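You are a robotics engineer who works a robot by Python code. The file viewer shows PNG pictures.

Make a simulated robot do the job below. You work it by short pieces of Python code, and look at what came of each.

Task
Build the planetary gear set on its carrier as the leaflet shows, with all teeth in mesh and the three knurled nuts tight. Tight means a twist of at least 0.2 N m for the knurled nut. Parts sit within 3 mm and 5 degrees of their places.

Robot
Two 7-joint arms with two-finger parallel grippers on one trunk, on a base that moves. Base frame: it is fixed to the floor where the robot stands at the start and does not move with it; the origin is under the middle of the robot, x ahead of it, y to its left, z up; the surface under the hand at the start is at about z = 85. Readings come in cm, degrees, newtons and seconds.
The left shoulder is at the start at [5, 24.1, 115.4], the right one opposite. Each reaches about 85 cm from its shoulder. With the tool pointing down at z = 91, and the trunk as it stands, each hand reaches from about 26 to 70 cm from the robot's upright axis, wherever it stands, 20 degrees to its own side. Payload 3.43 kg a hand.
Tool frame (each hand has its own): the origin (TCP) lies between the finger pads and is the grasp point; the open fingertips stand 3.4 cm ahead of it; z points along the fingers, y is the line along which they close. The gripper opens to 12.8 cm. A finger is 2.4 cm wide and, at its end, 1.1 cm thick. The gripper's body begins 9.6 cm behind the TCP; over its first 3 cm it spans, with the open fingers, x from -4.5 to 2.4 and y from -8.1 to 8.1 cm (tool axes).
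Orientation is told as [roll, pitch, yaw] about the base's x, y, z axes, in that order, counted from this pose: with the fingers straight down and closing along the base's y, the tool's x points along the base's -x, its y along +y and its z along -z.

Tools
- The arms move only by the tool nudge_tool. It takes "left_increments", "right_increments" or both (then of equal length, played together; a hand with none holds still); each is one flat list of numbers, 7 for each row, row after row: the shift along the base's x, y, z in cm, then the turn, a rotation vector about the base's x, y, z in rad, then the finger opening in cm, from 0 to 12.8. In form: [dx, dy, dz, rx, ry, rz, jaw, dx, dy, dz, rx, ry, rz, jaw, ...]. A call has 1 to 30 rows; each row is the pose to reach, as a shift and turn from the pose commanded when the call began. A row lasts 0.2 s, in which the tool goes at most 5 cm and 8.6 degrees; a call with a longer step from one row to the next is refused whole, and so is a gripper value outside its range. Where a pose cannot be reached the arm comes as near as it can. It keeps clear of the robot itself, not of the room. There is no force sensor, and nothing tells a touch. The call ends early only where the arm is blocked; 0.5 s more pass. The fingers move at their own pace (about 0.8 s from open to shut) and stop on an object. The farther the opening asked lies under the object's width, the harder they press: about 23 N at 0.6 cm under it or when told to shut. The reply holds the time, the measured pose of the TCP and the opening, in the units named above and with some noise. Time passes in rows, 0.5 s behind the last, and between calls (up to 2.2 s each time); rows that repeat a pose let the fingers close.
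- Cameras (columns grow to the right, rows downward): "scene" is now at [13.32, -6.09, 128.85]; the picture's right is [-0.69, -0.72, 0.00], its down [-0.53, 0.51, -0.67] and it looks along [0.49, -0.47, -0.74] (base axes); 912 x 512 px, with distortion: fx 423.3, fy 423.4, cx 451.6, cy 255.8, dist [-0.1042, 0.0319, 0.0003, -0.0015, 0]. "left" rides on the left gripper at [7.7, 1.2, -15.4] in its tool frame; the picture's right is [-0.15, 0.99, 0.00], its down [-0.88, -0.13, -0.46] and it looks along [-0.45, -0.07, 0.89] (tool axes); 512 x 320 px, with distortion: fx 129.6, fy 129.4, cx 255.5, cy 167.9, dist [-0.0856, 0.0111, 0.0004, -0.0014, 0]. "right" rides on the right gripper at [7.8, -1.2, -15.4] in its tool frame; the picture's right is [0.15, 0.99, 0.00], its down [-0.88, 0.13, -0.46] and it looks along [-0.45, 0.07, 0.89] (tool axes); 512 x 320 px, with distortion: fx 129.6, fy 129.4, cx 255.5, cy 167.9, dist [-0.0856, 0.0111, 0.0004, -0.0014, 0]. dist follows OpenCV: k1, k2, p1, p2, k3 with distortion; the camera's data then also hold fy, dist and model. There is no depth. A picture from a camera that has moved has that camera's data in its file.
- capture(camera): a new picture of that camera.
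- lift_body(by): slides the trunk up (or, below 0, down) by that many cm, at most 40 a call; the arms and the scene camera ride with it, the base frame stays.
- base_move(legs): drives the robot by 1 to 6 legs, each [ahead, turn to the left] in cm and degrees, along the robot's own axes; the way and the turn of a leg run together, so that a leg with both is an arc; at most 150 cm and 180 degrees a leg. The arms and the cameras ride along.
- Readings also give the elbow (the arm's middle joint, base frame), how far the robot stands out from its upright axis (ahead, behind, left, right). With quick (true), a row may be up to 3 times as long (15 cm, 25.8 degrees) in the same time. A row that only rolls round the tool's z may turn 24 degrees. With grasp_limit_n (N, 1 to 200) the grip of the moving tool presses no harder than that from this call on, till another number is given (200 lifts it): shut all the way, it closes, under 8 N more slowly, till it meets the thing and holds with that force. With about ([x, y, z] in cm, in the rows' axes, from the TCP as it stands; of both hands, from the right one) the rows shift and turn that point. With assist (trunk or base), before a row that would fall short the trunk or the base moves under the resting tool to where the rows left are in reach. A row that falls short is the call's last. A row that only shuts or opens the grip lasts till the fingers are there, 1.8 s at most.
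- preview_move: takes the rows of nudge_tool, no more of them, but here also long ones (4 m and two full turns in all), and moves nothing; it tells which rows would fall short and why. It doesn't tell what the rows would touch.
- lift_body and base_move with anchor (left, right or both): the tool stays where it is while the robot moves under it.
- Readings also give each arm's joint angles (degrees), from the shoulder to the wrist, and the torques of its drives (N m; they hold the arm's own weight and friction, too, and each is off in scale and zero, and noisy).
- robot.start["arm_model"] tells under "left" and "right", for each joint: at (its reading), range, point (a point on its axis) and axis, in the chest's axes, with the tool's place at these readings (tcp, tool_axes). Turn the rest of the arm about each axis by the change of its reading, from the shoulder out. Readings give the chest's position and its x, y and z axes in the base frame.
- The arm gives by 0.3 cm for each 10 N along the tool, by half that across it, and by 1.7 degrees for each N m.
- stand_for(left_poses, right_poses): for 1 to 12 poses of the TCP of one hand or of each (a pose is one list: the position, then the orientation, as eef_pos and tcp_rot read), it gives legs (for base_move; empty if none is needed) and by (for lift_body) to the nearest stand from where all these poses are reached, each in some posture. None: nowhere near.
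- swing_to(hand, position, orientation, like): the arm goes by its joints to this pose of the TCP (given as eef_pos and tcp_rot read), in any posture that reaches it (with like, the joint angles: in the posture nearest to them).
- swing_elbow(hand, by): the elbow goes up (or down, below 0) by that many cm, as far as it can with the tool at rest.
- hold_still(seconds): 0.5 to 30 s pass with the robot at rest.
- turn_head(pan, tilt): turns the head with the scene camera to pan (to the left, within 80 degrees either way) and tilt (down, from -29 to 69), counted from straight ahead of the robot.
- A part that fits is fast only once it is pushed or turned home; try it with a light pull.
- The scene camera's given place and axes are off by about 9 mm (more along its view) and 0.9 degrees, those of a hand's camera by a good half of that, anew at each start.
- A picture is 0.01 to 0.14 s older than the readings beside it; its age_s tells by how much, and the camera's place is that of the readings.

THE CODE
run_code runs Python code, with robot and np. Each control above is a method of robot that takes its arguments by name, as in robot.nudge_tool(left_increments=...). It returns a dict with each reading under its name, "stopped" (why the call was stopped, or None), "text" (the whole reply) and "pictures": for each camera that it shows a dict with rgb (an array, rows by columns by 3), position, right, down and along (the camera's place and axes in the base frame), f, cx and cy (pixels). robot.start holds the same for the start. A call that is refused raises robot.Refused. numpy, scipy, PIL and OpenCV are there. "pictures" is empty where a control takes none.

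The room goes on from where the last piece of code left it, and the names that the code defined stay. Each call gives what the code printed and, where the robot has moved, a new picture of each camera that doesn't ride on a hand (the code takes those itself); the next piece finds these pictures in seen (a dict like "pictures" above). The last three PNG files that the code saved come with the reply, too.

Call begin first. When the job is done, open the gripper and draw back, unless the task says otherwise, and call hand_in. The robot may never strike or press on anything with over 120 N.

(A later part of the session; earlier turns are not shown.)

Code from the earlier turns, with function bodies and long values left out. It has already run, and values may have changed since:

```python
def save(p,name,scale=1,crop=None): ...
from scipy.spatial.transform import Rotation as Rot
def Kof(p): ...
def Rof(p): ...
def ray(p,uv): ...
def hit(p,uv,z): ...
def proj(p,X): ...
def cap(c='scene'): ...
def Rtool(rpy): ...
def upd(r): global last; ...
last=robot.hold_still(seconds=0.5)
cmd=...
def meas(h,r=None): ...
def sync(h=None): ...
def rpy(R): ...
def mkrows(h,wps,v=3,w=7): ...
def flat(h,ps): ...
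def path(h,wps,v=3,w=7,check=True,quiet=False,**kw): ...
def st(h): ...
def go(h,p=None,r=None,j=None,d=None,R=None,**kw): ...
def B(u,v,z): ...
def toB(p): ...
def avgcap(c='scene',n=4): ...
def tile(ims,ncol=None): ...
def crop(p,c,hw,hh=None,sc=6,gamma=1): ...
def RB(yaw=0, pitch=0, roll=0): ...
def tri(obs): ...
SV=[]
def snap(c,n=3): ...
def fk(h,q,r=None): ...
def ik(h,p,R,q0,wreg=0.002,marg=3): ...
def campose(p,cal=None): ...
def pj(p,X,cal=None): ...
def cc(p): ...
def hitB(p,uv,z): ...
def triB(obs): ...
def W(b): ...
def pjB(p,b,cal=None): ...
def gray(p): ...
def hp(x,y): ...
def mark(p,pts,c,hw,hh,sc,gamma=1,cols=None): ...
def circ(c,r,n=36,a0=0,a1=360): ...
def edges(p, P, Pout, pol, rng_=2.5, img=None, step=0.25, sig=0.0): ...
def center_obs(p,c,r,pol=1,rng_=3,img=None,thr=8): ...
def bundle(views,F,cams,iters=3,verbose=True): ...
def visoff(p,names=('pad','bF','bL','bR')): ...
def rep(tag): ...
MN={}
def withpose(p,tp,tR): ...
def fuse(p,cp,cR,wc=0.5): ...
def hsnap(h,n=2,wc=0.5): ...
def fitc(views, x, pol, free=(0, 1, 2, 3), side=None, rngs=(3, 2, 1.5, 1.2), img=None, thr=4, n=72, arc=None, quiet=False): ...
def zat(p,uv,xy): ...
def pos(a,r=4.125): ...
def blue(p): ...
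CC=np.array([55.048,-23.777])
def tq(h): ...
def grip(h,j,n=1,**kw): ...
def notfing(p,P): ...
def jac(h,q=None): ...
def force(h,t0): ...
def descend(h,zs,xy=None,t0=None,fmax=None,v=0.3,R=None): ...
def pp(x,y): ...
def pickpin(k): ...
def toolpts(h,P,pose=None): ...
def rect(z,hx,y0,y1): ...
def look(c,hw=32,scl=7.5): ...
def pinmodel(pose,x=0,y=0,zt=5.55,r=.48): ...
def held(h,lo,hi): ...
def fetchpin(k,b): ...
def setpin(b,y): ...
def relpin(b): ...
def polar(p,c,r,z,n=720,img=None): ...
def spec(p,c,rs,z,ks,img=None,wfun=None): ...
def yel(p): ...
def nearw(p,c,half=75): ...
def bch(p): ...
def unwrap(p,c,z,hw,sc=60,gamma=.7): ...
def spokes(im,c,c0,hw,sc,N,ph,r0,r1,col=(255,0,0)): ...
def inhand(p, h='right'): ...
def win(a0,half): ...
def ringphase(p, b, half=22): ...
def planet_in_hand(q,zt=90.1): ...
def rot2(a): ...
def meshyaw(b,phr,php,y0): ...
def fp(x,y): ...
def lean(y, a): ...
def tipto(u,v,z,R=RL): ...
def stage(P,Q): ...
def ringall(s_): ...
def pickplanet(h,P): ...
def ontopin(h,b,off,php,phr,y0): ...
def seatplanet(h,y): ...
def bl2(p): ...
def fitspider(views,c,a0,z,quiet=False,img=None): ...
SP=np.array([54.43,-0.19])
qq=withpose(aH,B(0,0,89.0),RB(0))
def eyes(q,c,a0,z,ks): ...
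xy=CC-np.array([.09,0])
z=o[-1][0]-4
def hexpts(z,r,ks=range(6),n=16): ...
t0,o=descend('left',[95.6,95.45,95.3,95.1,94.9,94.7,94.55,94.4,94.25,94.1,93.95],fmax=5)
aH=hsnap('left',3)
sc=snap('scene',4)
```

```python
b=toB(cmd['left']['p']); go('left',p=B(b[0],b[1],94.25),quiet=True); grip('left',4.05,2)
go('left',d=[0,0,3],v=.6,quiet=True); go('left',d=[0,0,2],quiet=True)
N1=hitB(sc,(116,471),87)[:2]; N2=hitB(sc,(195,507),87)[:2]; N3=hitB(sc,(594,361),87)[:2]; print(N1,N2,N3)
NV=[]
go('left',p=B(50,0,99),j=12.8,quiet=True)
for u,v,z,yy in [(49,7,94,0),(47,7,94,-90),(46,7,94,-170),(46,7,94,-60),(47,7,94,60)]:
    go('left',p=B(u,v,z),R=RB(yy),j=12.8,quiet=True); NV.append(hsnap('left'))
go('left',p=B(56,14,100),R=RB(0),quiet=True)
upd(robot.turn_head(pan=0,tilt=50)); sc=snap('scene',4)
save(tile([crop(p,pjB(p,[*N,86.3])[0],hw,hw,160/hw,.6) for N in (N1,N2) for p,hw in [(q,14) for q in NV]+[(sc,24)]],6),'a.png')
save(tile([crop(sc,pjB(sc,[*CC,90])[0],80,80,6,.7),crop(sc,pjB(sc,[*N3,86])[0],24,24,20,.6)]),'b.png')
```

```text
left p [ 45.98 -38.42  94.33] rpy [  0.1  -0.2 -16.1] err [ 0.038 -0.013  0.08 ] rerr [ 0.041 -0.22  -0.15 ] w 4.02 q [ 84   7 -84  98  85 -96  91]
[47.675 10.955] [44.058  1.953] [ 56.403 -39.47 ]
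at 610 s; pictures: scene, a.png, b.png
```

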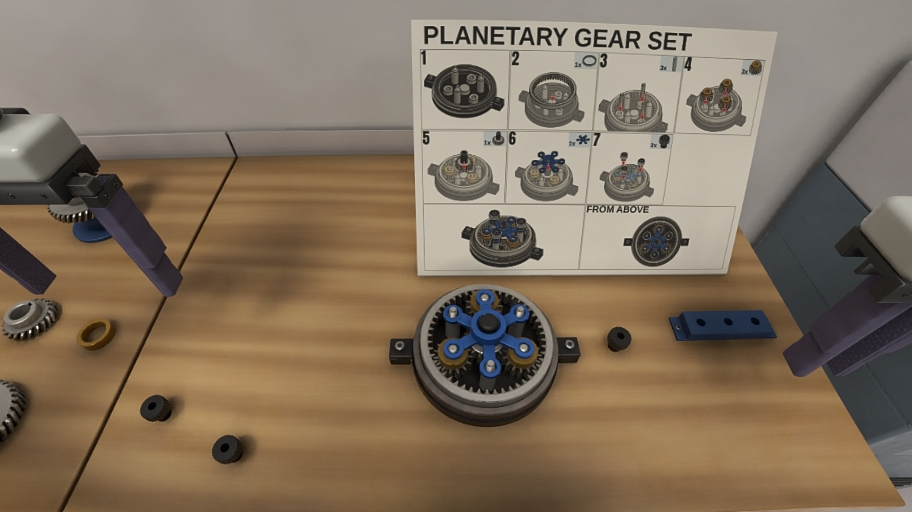

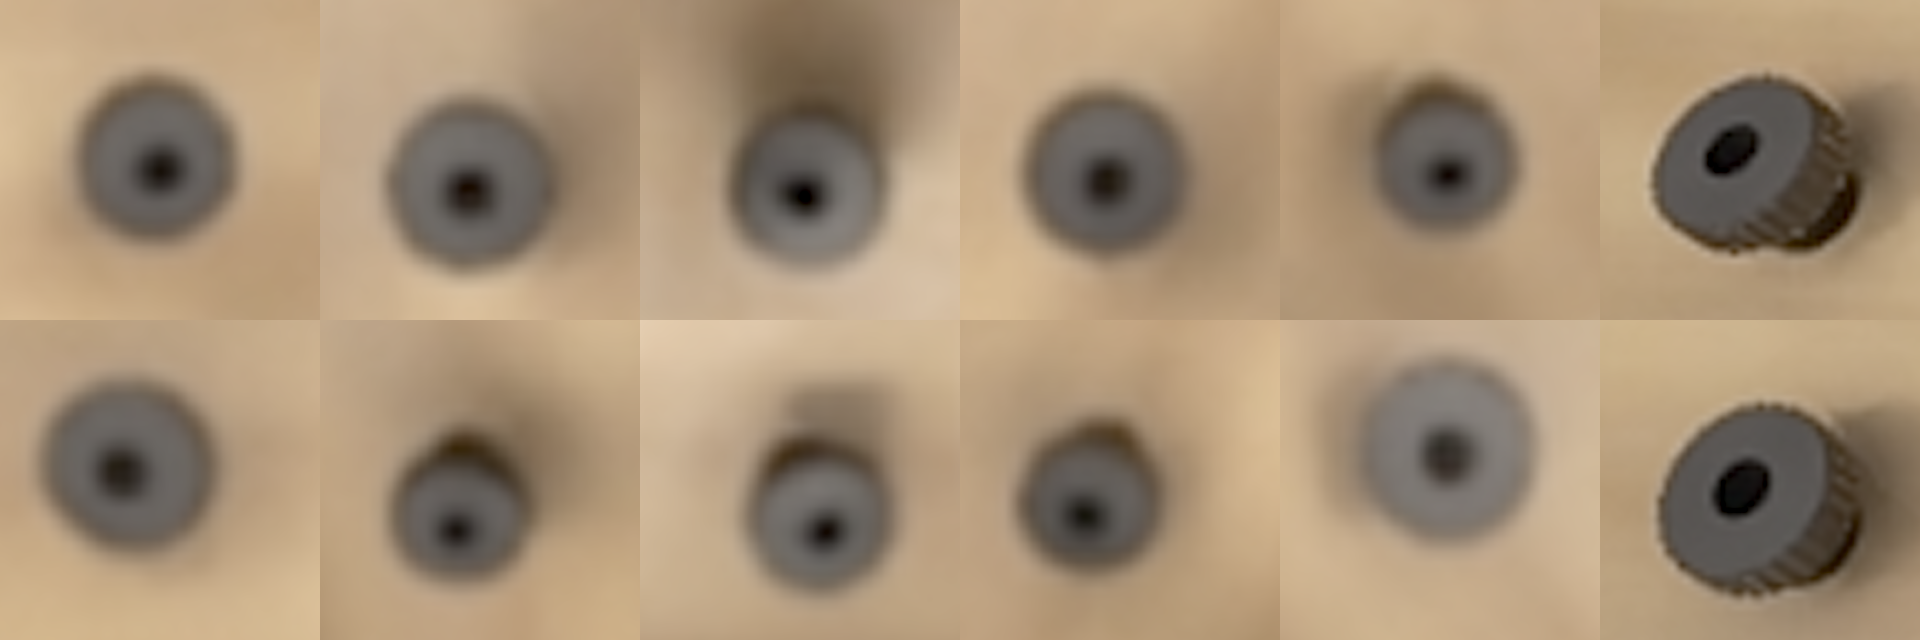

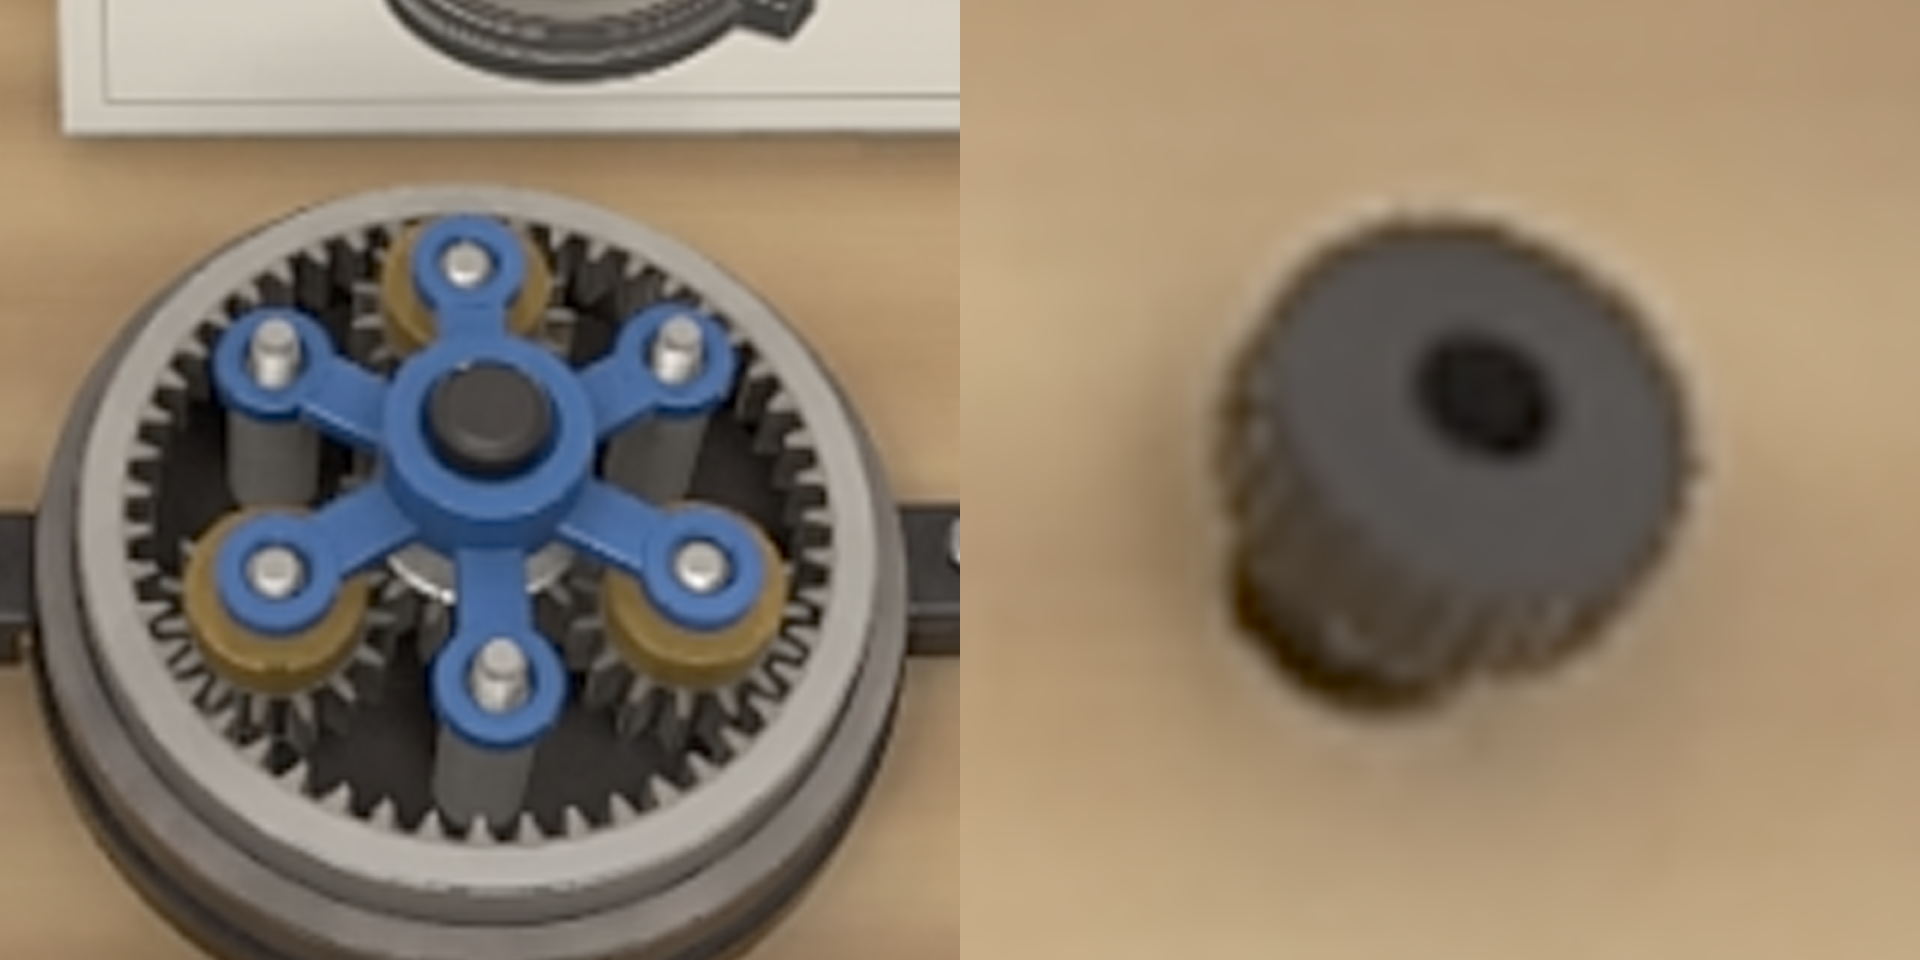

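```python
NUT=[]
for N,vs in ((N1,NV),(N2,NV)):
    x=fitc(vs+[sc],[*N,87.1,1.25],-1,side='far',n=48,rngs=(4,3,2,1.5,1.2))
    x2=fitc(vs+[sc],[*x[:3],.38],-1,n=24,rngs=(2,1.5,1.2))
    x3=fitc(vs,[*x2[:3],.38],-1,n=24,rngs=(2,1.5,1.2))
    NUT.append(x)
x=NUT[0]
x3=fitc([sc,SV[0],SV[2],SV[4]],[*N3,x[2],x[3]],-1,side='far',n=48,free=(0,1),rngs=(4,3,2,1.5,1.2))
save(tile([mark(sc,[circ(x[:3],x[3],36),circ([*x[:2],x[2]-1],x[3],36),circ([*x[:2],85],.8,36)],pjB(sc,[*x[:2],86.3])[0],24,24,13,.6,[(255,0,0),(0,255,0),(0,128,255)]) for x in NUT+[x3]]),'a.png')
```

```text
circle [47.44  10.741 87.247  1.26 ] n 154 mad 0.136
circle [47.44  10.749 87.431  0.347] n 137 mad 0.167
circle [47.444 10.749 87.457  0.345] n 120 mad 0.162
circle [43.669  1.671 87.2    1.269] n 155 mad 0.104
circle [43.67   1.684 87.39   0.369] n 142 mad 0.178
circle [43.673  1.711 87.469  0.346] n 120 mad 0.159
circle [ 56.176 -39.241  87.247   1.26 ] n 103 mad 0.069
at 610 s; pictures: a.png
```

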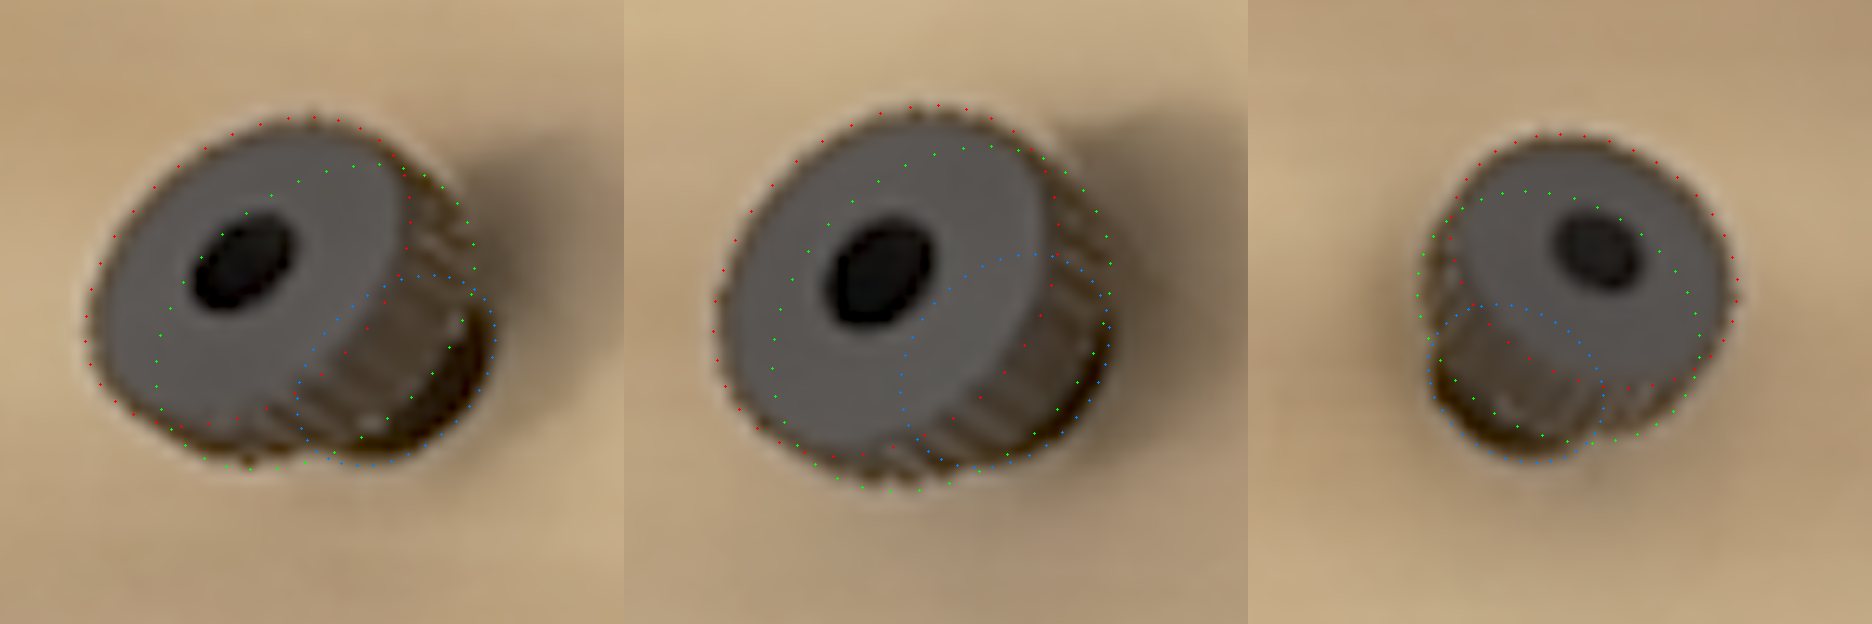

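```python
STUD={'L':np.array([57.06,-20.19]),'R':np.array([57.135,-27.315]),'N':np.array([50.915,-23.815])}
print({k:pos(a) for k,a in (('L',60),('R',-60),('N',180))})
def nut_in_hand(h):
    aH=hsnap(h,3); qq=withpose(aH,B(0,0,89.82),RB(0))
    x=fitc([qq],[0,0,87.44,.35],-1,n=24,free=(0,1),rngs=(2,1.5,1.2),quiet=True); return x[:2],qq
def picknut(h,N):
    go(h,p=B(*N,94),R=RB(0),j=3.6,n=3,quiet=True)
    go(h,p=B(*N,91.2),v=1,quiet=True)
    t0,o=descend(h,[90.6,90.2,89.95,89.82],fmax=3)
    print('before',nut_in_hand(h)[0])
    grip(h,0,3); held(h,2.1,2.6); print(force(h,t0))
    for z in [90.1,90.6,91.2]:
        go(h,p=B(*N,z),v=.3,quiet=True); held(h,2.1,2.6)
    off,qq=nut_in_hand(h); print('in hand',off)
    go(h,p=B(*N,99),v=.5,quiet=True); held(h,2.1,2.6)
    return off
def nutmodel(h,pose,off):
    return [toolpts(h,circ([-off[0],off[1],z],r,20),pose) for z,r in ((4.82,.8),(2.57,1.25))]
def looknut(h,s,off,name='a.png'):
    a=hsnap(h,3); s_=snap('scene',3); pose=(a['fp'],a['fR'])
    save(tile([mark(q,nutmodel(h,pose,off)+[circ([*STUD[s],90.64],1.0,20)],pjB(q,[*STUD[s],92])[0],hw,hw,440/hw,.6,[(255,0,0),(255,0,0),(0,255,0)]) for q,hw in ((a,24),(s_,40))],2),name)
off=picknut('left',np.array([43.67,1.69]))
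xy=STUD['L']-rot2(0)@off
go('left',p=B(*xy,99),v=1.2,quiet=True); held('left',2.1,2.6)
go('left',p=B(*xy,97),v=.6)
looknut('left','L',off)
```

```text
{'L': array([ 57.079, -20.187]), 'R': array([ 57.142, -27.331]), 'N': array([ 50.923, -23.813])}
Traceback (most recent call last):
  File "code72", line 23, in <module>
    off=picknut('left',np.array([43.67,1.69]))
  File "code72", line 8, in picknut
    go(h,p=B(*N,94),R=RB(0),j=3.6,n=3,quiet=True)
    ~~^^^^^^^^^^^^^^^^^^^^^^^^^^^^^^^^^^^^^^^^^^^
  File "code6", line 49, in go
    return path(h,[wp],**kw)
  File "code6", line 31, in path
    raise RuntimeError('PREVIEW '+t)
RuntimeError: PREVIEW left hand would fall short: row 7 (row 7: joint 4 at its end (1 is at the shoulder); short by 1.6 cm and 0.0 degrees; the last pose is in reach with the trunk moved by -10.0 cm; with assist the robot looks for a place from which the rows are in reach)
at 610 s; pictures: scene
```

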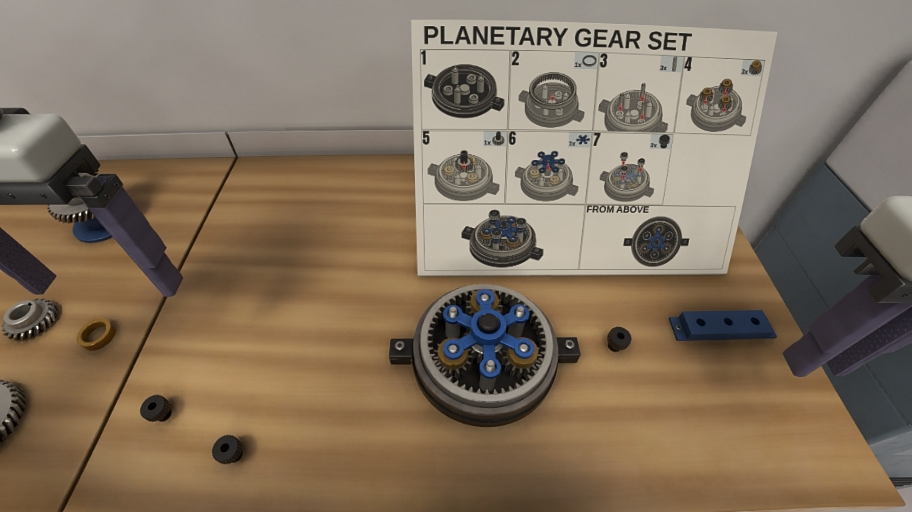

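```python
def chest2(r):
    A=np.array(r['chest axes']); return np.array(r['chest position']),np.arctan2(A[0,1]-A[1,0],A[0,0]+A[1,1])
upd(robot.hold_still(seconds=.5)); c0,h0=chest2(last)
upd(robot.base_move(legs=[[-4,0]])); print(last['stopped']); upd(robot.hold_still(seconds=1)); c1,h1=chest2(last); print(toB(c0),toB(c1),np.degrees([h0,h1]))
Rz=Rot.from_euler('z',h1-h0).as_matrix()
for h in ('left','right'):
    z=cmd[h]['p'][2]; cmd[h]['p']=c1+Rz@(cmd[h]['p']-c0); cmd[h]['p'][2]=z; cmd[h]['R']=Rz@cmd[h]['R']; st(h)
def resync(h,wps):
    E=[];V_=[]
    for w in wps:
        go(h,p=B(*w[:3]),R=RB(w[3]),quiet=True); a=hsnap(h,1); raw=snap(h,1); m=MN[h]
        E+= [meas(h)[0]-cmd[h]['p'],raw['position']-cmd[h]['R']@m[0]-cmd[h]['p']]
        V_.append(withpose(raw,cmd[h]['p'],cmd[h]['R']))
    print('mean err',toB(np.mean(E,0)),'sd',np.std(E,0)/np.sqrt(len(E))); return np.mean(E,0),V_
go('left',p=B(54,-10,101),R=RB(0),j=12.8,quiet=True)
e,V_=resync('left',[(57,-24,99,0),(55,-24,98.5,40),(55,-24,98.5,75),(55,-24,98.5,-20),(55,-24,98.5,-60),(55,-24,98.5,-110),(54,-24,98.5,-160),(54,-24,98.5,-220),(54,-24,99,-110),(55,-24,100,0)])
for s in 'LRN': print(STUD[s],fitc(V_,[*STUD[s],91.5,.38],1,n=24,rngs=(2,1.5,1.2),quiet=True))
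fitc(V_,[*CC,92.4,1.0],-1,img=blue,n=48,rngs=(2,1.5,1.2))
fitc(V_,[*CC,88.92,7.1],1,n=48,rngs=(2,1.5,1.2),arc=notfing)
```

```text
None
[ 17.002 -19.619 117.4  ] [ 13.108 -19.782 117.37 ] [-16.851 -16.851]
left p [ 53.75  -1.27 100.01] rpy [ -0.1  -0.1 -16.6] err [-0.14   0.261  0.01 ] rerr [-0.124 -0.067 -0.1  ] w 12.77 q [  78   71  -63  116   93 -105   45]
right p [ 27.28 -62.22  99.94] rpy [  0.    0.3 -16.7] err [-0.195  0.321 -0.06 ] rerr [ 0.086  0.287 -0.2  ] w 2.62 q [  82   80  -68  133   99 -102   53]
mean err [-0.202  0.226  0.043] sd [0.029 0.013 0.014]
[ 57.06 -20.19] [ 57.3   -20.408  91.462   0.336]
[ 57.135 -27.315] [ 57.374 -27.539  91.476   0.334]
[ 50.915 -23.815] [ 51.166 -23.992  91.521   0.307]
circle [ 55.236 -23.974  92.065   1.071] n 477 mad 0.195
circle [ 55.286 -23.972  89.144   7.022] n 472 mad 0.261
at 637 s; pictures: scene
```

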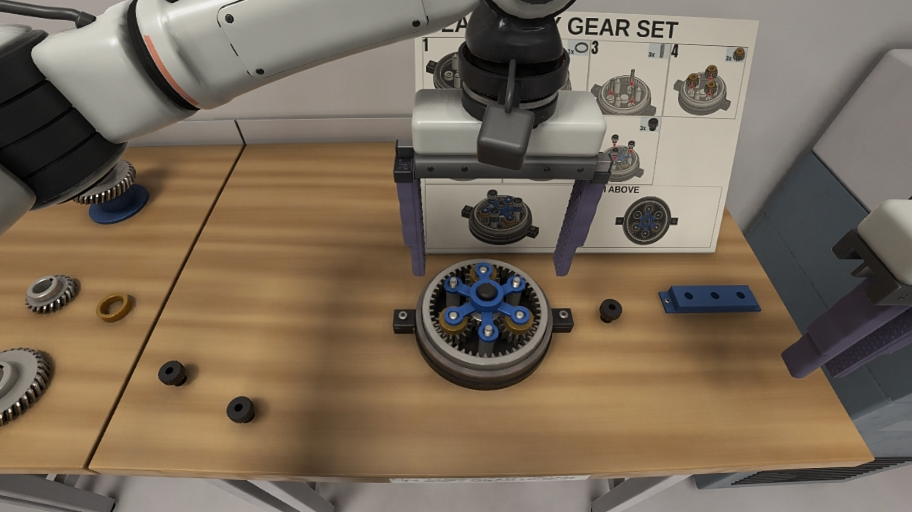

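```python
corr=W([-.225,.21,.03])
for h in ('left','right'): cmd[h]['p']=cmd[h]['p']+corr
STUD={'L':np.array([57.075,-20.19]),'R':np.array([57.145,-27.325]),'N':np.array([50.93,-23.80])}
go('left',p=B(48,-4,99),R=RB(0),j=3.6,quiet=True)
off=picknut('left',np.array([43.67,1.69]))
xy=STUD['L']-rot2(0)@off
go('left',p=B(*xy,99),v=1.2,quiet=True); held('left',2.1,2.6)
go('left',p=B(*xy,97),v=.6)
looknut('left','L',off)
```

```text
z 90.60 err [-0.05 -0.09  0.04] F [0. 0. 0. 0.] w 3.57
z 90.20 err [-0.14 -0.1   0.04] F [-0.2   0.23  0.73 -0.04] w 3.57
z 89.95 err [ 0.09  0.06 -0.01] F [-0.27  0.17  0.92 -0.01] w 3.57
z 89.82 err [0.15 0.07 0.1 ] F [-0.07  0.18  0.22 -0.05] w 3.57
before [-0.071  0.04 ]
left p [ 42.51 -10.77  89.9 ] rpy [ -0.1   0.1 -16.4] err [0.158 0.013 0.08 ] rerr [-0.068  0.124  0.1  ] w 2.49 q [ 71  60 -79 137  79 -93  76]
[ 0.277 -0.161 -1.143 -0.07 ]
in hand [-0.057 -0.039]
left p [ 49.13 -35.54  97.05] rpy [ -0.1   0.1 -16.4] err [0.074 0.007 0.05 ] rerr [-0.068  0.124  0.1  ] w 2.49 q [  85   11  -78   89   85 -101   78]
at 656 s; pictures: scene, a.png
```

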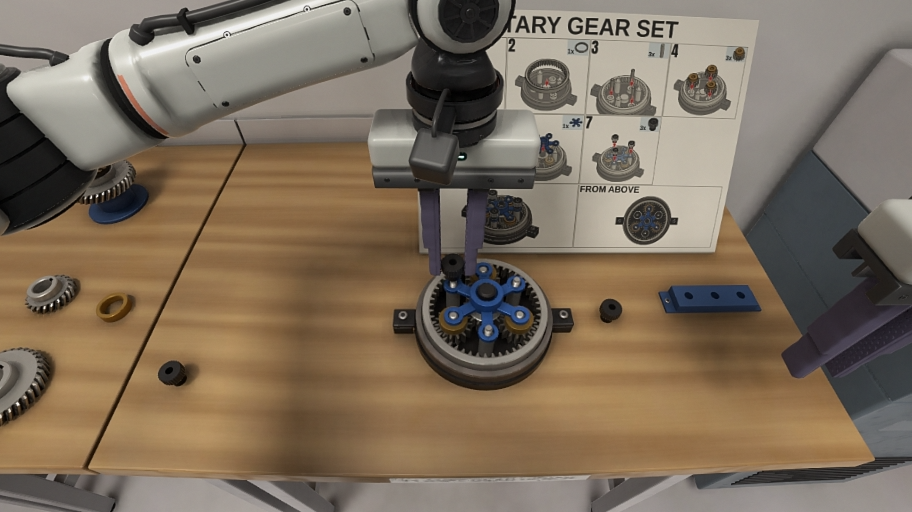

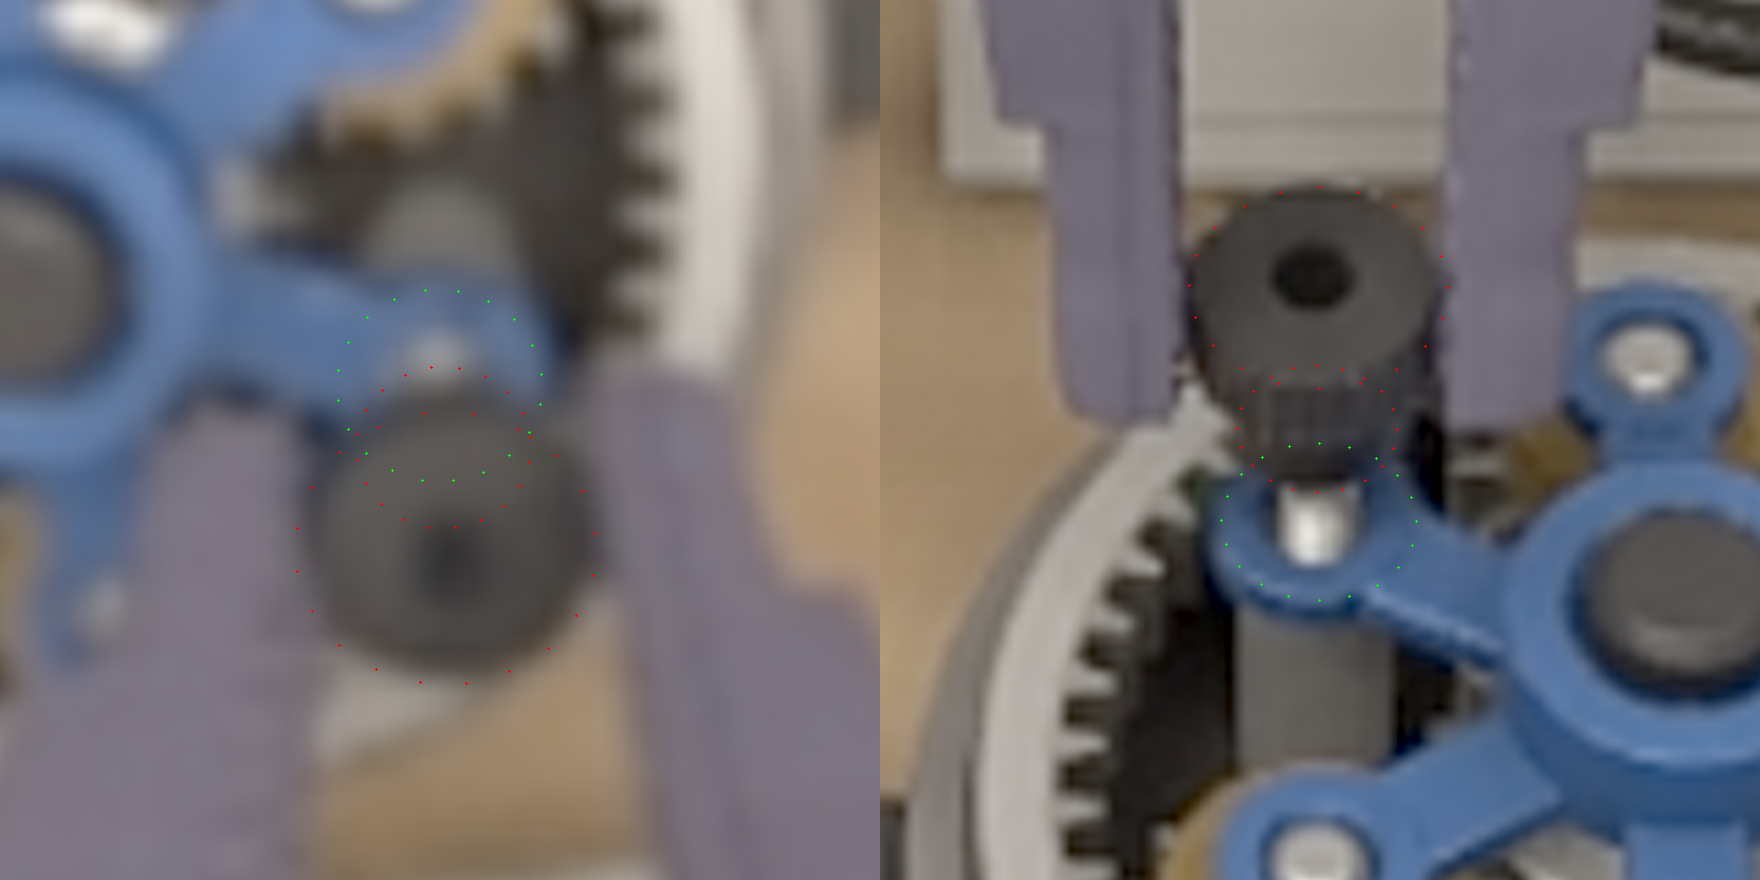

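```python
off=np.array([-.04,0])
go('left',p=B(*(STUD['L']-rot2(80)@off),97),R=RB(80),w=8)
t0,o=descend('left',[96.8,96.6,96.45,96.3,96.15,96.0,95.85,95.7,95.55,95.4],fmax=3)
print(last['text'])
looknut('left','L',off)
```

```text
left p [ 49.13 -35.47  96.96] rpy [ 0.   0.1 63.4] err [ 0.122  0.063 -0.04 ] rerr [-0.089  0.045 -0.1  ] w 2.49 q [  81   10  -74   89   81 -104  157]
z 96.80 err [ 0.13 -0.11  0.06] F [0. 0. 0. 0.] w 2.49
z 96.60 err [0.08 0.08 0.08] F [-0.44  0.21  2.06 -0.02] w 2.49
z 96.45 err [0.09 0.03 0.11] F [-0.29  0.18  1.45 -0.01] w 2.49
z 96.30 err [ 0.   -0.07  0.13] F [-0.32  0.29  1.79 -0.05] w 2.49
z 96.15 err [0.04 0.18 0.13] F [-0.84  0.67  3.08  0.06] w 2.49
t: 661.2
left_eef_pos: [49.1, -35.37, 96.28]
left_tcp_rot: [0.0, 0.1, 63.4]
left_gripper_width: 2.49
left_joint angles: [80.7, 10.7, -75.4, 89.6, 80.6, -102.6, 156.9]
left_joint torques: [14.82, -0.7, 6.32, 0.85, 0.0, 0.31, -0.07]
left_elbow: [48.9, -6.16, 113.9]
right_eef_pos: [27.28, -62.22, 99.95]
right_tcp_rot: [0.0, 0.3, -16.7]
right_gripper_width: 2.62
right_joint angles: [81.3, 80.7, -68.2, 133.2, 98.2, -100.7, 52.8]
right_joint torques: [8.3, 0.93, 7.05, -1.62, 0.04, -0.01, -0.06]
right_elbow: [2.44, -78.12, 117.82]
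left joints allow a turn about the tool's z of: [330.0, -20.0]
trunk travel left (down, up): [-35.2, 4.9]
robot x, y, heading: [6.66, -22.44, -17.0]
stands out: [51.0, 28.0, 34.0, 60.8]
chest position: [6.9, -22.72, 118.02]
chest axes: [[0.9571, -0.2899, 0.0], [0.2899, 0.9571, 0.0], [0.0, 0.0001, 1.0]]
head pan, tilt: [-0.1, 49.9]
at 661 s; pictures: scene, a.png
```

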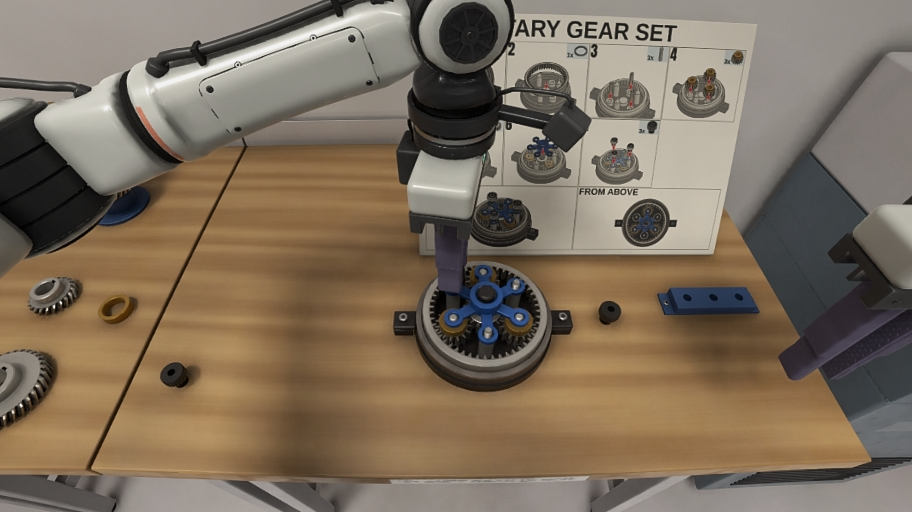

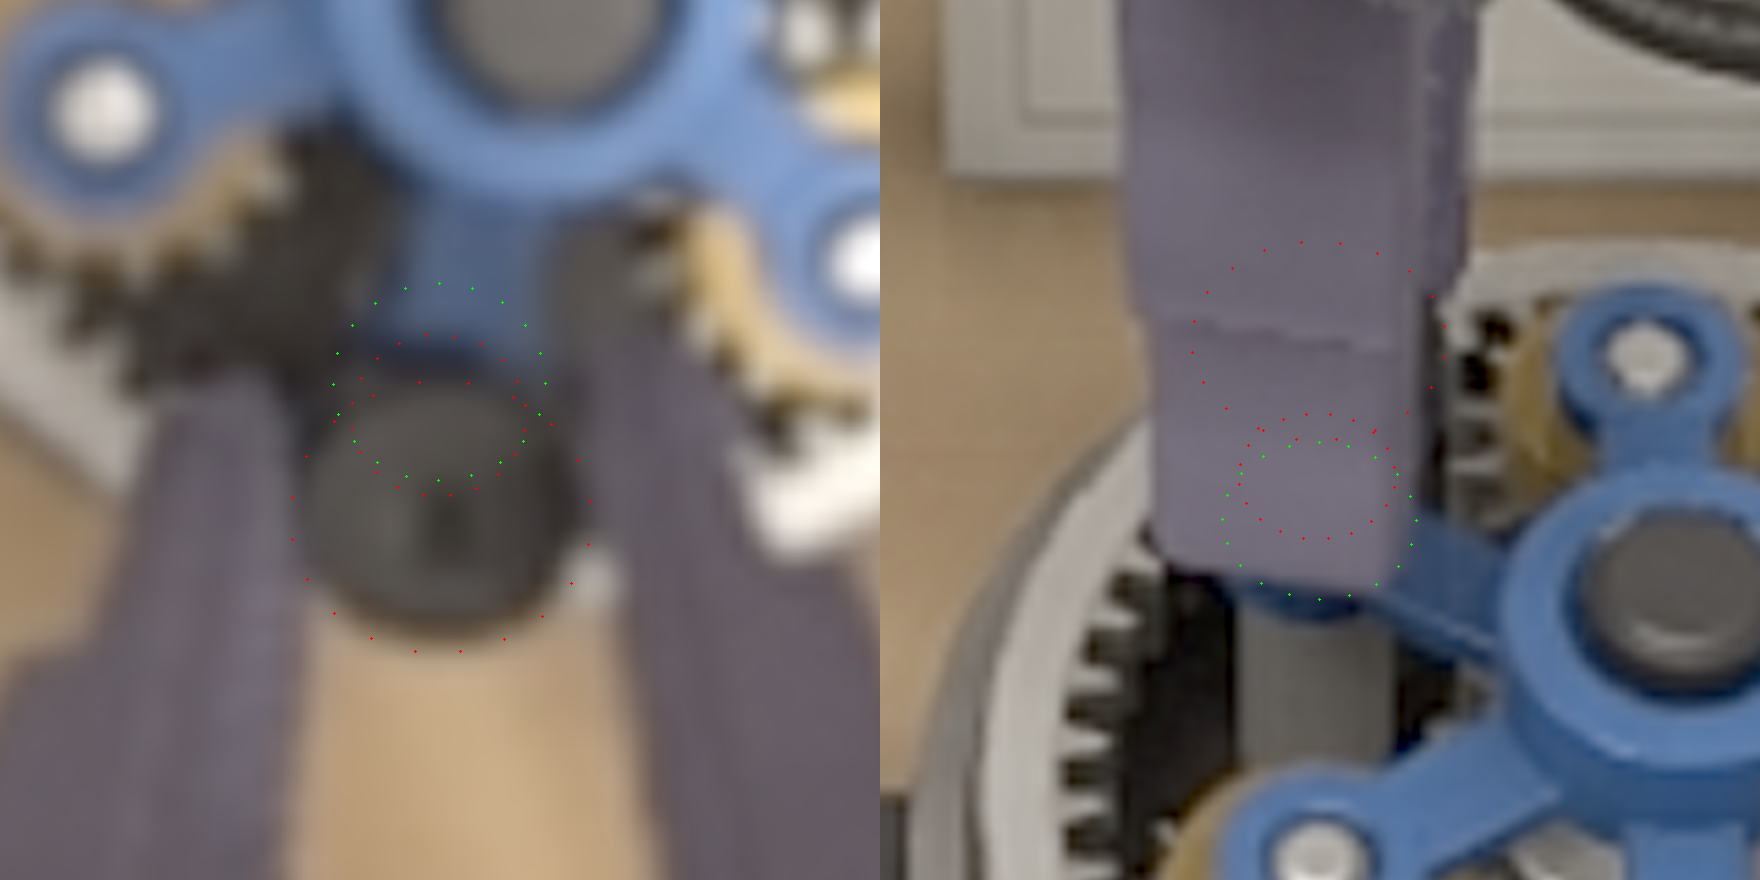

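```python
_,o=descend('left',[96.05,95.95,95.85,95.75,95.65,95.55,95.45],t0=t0,fmax=6.5)
```

```text
z 96.05 err [0.04 0.18 0.23] F [-0.56  0.98  5.09  0.03] w 2.49
z 95.95 err [0.04 0.19 0.33] F [-0.69  0.97  6.93  0.05] w 2.49
at 662 s; pictures: scene
```

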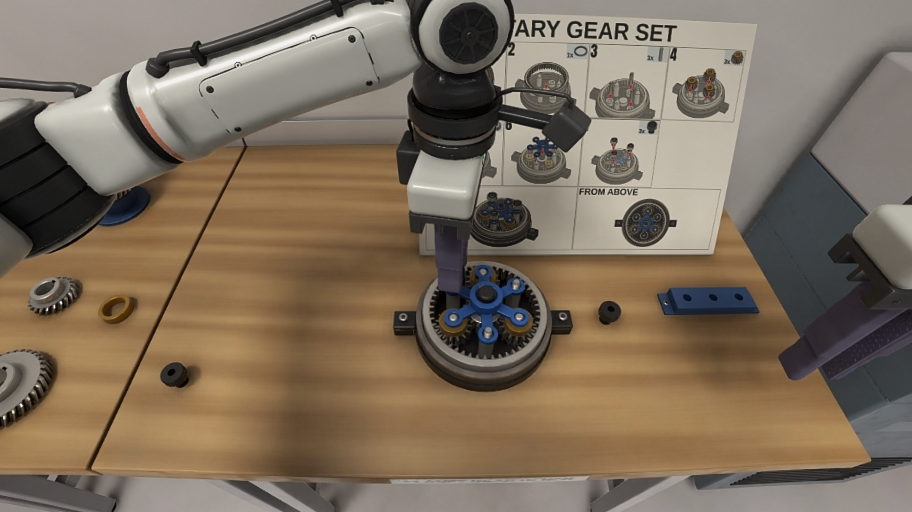

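```python
def turn(h,s,y0,y1,z0,z1,off=np.zeros(2),step=40,w=10,tmax=.15,t7=None,log=True):
    n=int(np.ceil(abs(y1-y0)/step-1e-9)); out=[]
    for i in range(1,n+1):
        y=y0+(y1-y0)*i/n; z=z0+(z1-z0)*i/n
        go(h,p=B(*(STUD[s]-rot2(y)@off),z),R=RB(y),w=w,quiet=True,check=False)
        f=force(h,T0[h]); p,R=meas(h); ry=np.degrees(Rot.from_matrix(R@cmd[h]['R'].T).as_rotvec())[2]
        out.append((y,z,p[2],f[2],tq(h)[6]))
        if log: print('yaw %.0f zc %.2f z %.2f'%(y,z,p[2]),'F',f.round(2),'t7',tq(h)[6],'ry %.1f'%ry,'w',last[h+'_gripper_width'],'q7',last[h+'_joint angles'][6])
        if abs(tq(h)[6]-T0[h][6])>tmax: break
    return out
T0={'left':t0.copy()}; print(t0)
go('left',p=B(*(STUD['L']-rot2(80)@off),96.05),quiet=True)
o=turn('left','L',80,-240,96.05,95.97,off)
```

```text
[15.84  0.51  7.04  1.51  0.18  0.14 -0.01]
yaw 40 zc 96.04 z 96.26 F [-0.01  0.33  4.52  0.02] t7 -0.04 ry -0.3 w 2.49 q7 116.7
yaw 0 zc 96.03 z 96.13 F [0.22 0.19 4.95 0.05] t7 -0.06 ry -0.3 w 2.49 q7 76.9
yaw -40 zc 96.02 z 96.12 F [-0.15 -0.31  4.6   0.05] t7 -0.06 ry -0.3 w 2.49 q7 37.2
yaw -80 zc 96.01 z 96.22 F [0.13 0.03 4.8  0.06] t7 -0.09 ry -0.2 w 2.49 q7 -2.6
yaw -120 zc 96.00 z 96.21 F [-0.71  0.16  4.74  0.05] t7 -0.07 ry -0.3 w 2.49 q7 -42.5
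yaw -160 zc 95.99 z 96.19 F [ 0.29 -0.12  4.94  0.03] t7 -0.07 ry -0.2 w 2.49 q7 -82.3
yaw -200 zc 95.98 z 96.17 F [-0.3   0.15  5.86  0.02] t7 -0.06 ry -0.3 w 2.49 q7 -122.3
yaw -240 zc 95.97 z 96.10 F [-0.02  0.63  5.22  0.04] t7 -0.09 ry 0.0 w 2.49 q7 -162.3
at 671 s; pictures: scene
```

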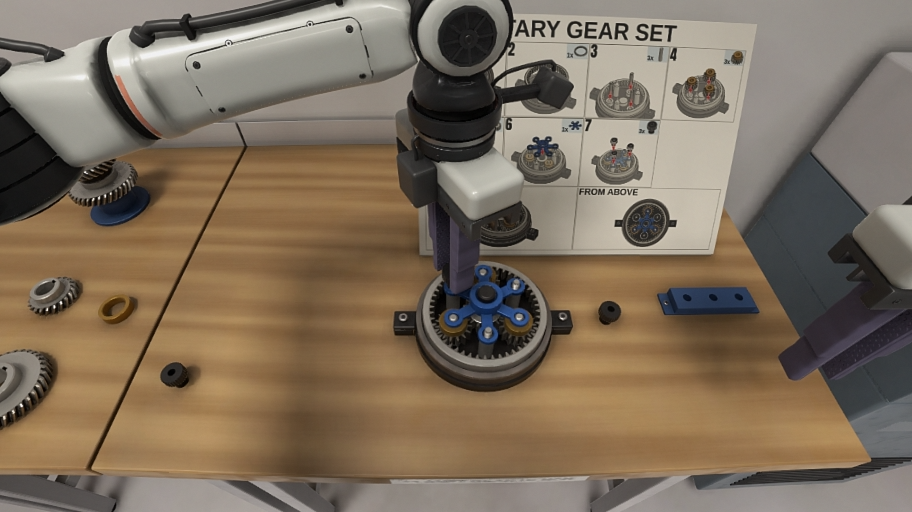

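```python
_,o=descend('left',[96.1,96.2,96.3,96.4,96.3,96.2,96.1,96.0],t0=T0['left'])
```

```text
z 96.10 err [-0.06 -0.07  0.  ] F [ 0.39 -0.22  1.6  -0.04] w 2.49
z 96.20 err [-0.06 -0.07 -0.1 ] F [-0.22 -0.12 -0.74 -0.09] w 2.49
z 96.30 err [-0.06 -0.07 -0.2 ] F [-0.46 -0.51 -3.82 -0.07] w 2.49
z 96.40 err [-0.05 -0.07 -0.3 ] F [ -0.29  -1.21 -10.97  -0.06] w 2.49
z 96.30 err [-0.06 -0.07 -0.2 ] F [-1.72 -0.15 -7.6  -0.02] w 2.49
z 96.20 err [-0.06 -0.07 -0.1 ] F [-1.9   0.25 -5.63 -0.02] w 2.49
z 96.10 err [-0.06 -0.07  0.  ] F [-2.17  0.74 -2.37 -0.02] w 2.49
z 96.00 err [-0.06 -0.07  0.1 ] F [-2.03  1.    0.64 -0.04] w 2.49
at 674 s; pictures: scene
```

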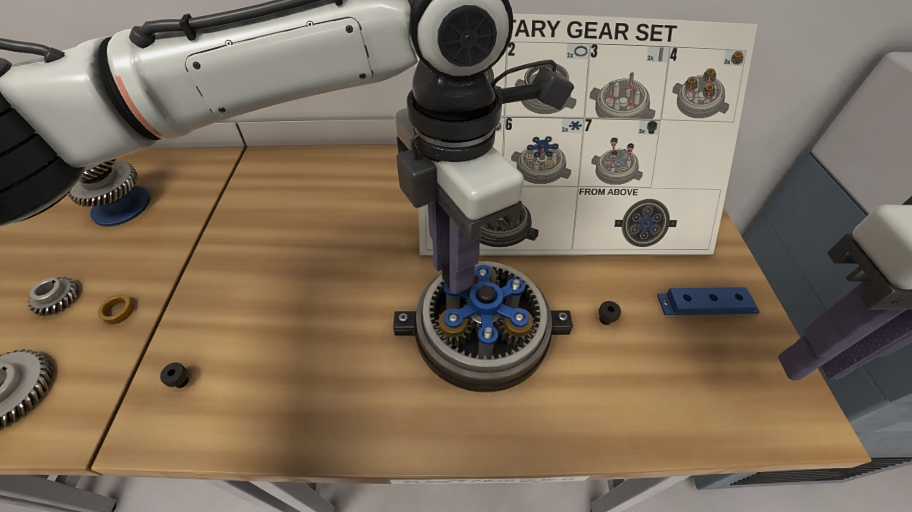

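```python
YR={'left':(80,-240),'right':(245,-75)}
def rewind(h,s,yfrom,z,yto=None):
    yto=YR[h][0] if yto is None else yto
    go(h,p=B(*toB(cmd[h]['p'])[:2],z),quiet=True,check=False)
    cmd[h]['j']=3.15; upd(robot.nudge_tool(**{h+'_increments':[0,0,0,0,0,0,3.15]*2}))
    if last[h+'_gripper_width']<2.95: raise RuntimeError('not open')
    n=int(np.ceil(abs(yto-yfrom)/165))
    for i in range(1,n+1): go(h,p=B(*STUD[s],z),R=RB(yfrom+(yto-yfrom)*i/n),w=20,quiet=True,check=False)
    t=tq(h); cmd[h]['j']=0; upd(robot.nudge_tool(**{h+'_increments':[0,0,0,0,0,0,0]*2})); held(h,2.2,2.65)
    return t
def stroke(h,s,zn,adv,step=40,w=14,tmax=.17,push=.06,log=False):
    y0,y1=YR[h]; o=np.array(turn(h,s,y0,y1,zn-push,zn-adv-push,step=step,w=w,tmax=tmax,log=log))
    print('stroke to yaw %.0f  mean z %.3f (cmd %.3f)'%(o[-1,0],o[:,2].mean(),o[:,1].mean()),'Fz',o[:,3].round(1),'t7',o[:,4])
    return o
zn=96.10; ycur=-240
for k in range(2):
    t=rewind('left','L',ycur,zn); print('free',force('left',T0['left']))
    o=stroke('left','L',zn,.11); ycur=o[-1,0]; zn-=.11
    if ycur>-239: break
```

```text
free [-0.884  0.531  1.154  0.015]
stroke to yaw -240  mean z 96.028 (cmd 95.978) Fz [3.5 4.9 1.8 1.2 1.3 1.6 1.8 1.8] t7 [ 0.01 -0.09 -0.03 -0.05 -0.07 -0.08  0.02 -0.06]
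free [ 1.108 -0.243  1.754  0.033]
stroke to yaw -240  mean z 95.986 (cmd 95.868) Fz [1.5 1.7 1.7 1.7 1.8 2.2 1.8 1.2] t7 [-0.08 -0.06 -0.05 -0.04 -0.07 -0.03 -0.08 -0.05]
at 703 s; pictures: scene
```

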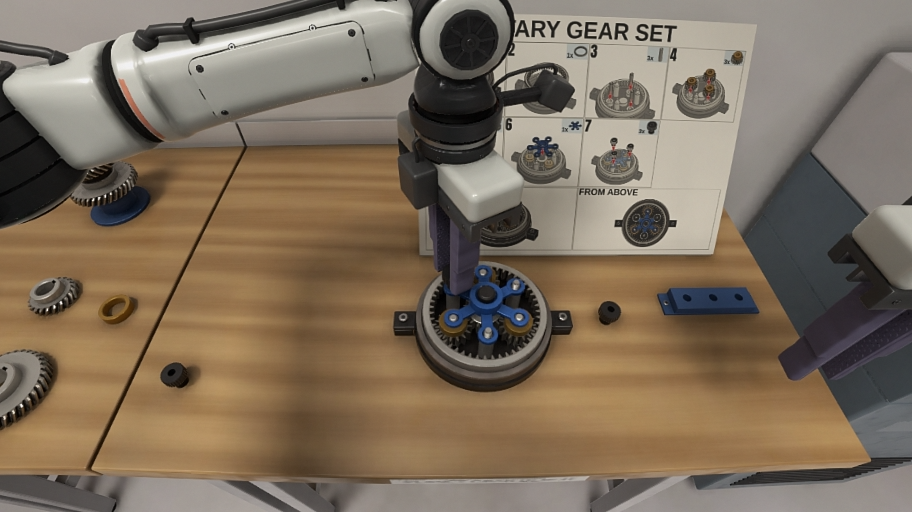

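```python
for k in range(5):
    t=rewind('left','L',ycur,zn)
    o=stroke('left','L',zn,.11,step=40 if zn>95.7 else 16,tmax=.15); ycur=o[-1,0]; zn-=.11*(80-ycur)/320
    if ycur>-239 or abs(o[-1,4]-T0['left'][6])>.15: break
print(zn,ycur); looknut('left','L',np.zeros(2))
```

```text
stroke to yaw -240  mean z 95.914 (cmd 95.758) Fz [1.2 1.8 4.2 1.3 1.  1.3 1.1 1.1] t7 [-0.06 -0.05  0.02 -0.06 -0.05 -0.07 -0.04 -0.04]
stroke to yaw -120  mean z 95.858 (cmd 95.669) Fz [4.1 4.7 5.4 4.5 4.5] t7 [-0.06 -0.05 -0.08 -0.15 -0.29]
95.70125 -120.0
at 727 s; pictures: scene, a.png
```

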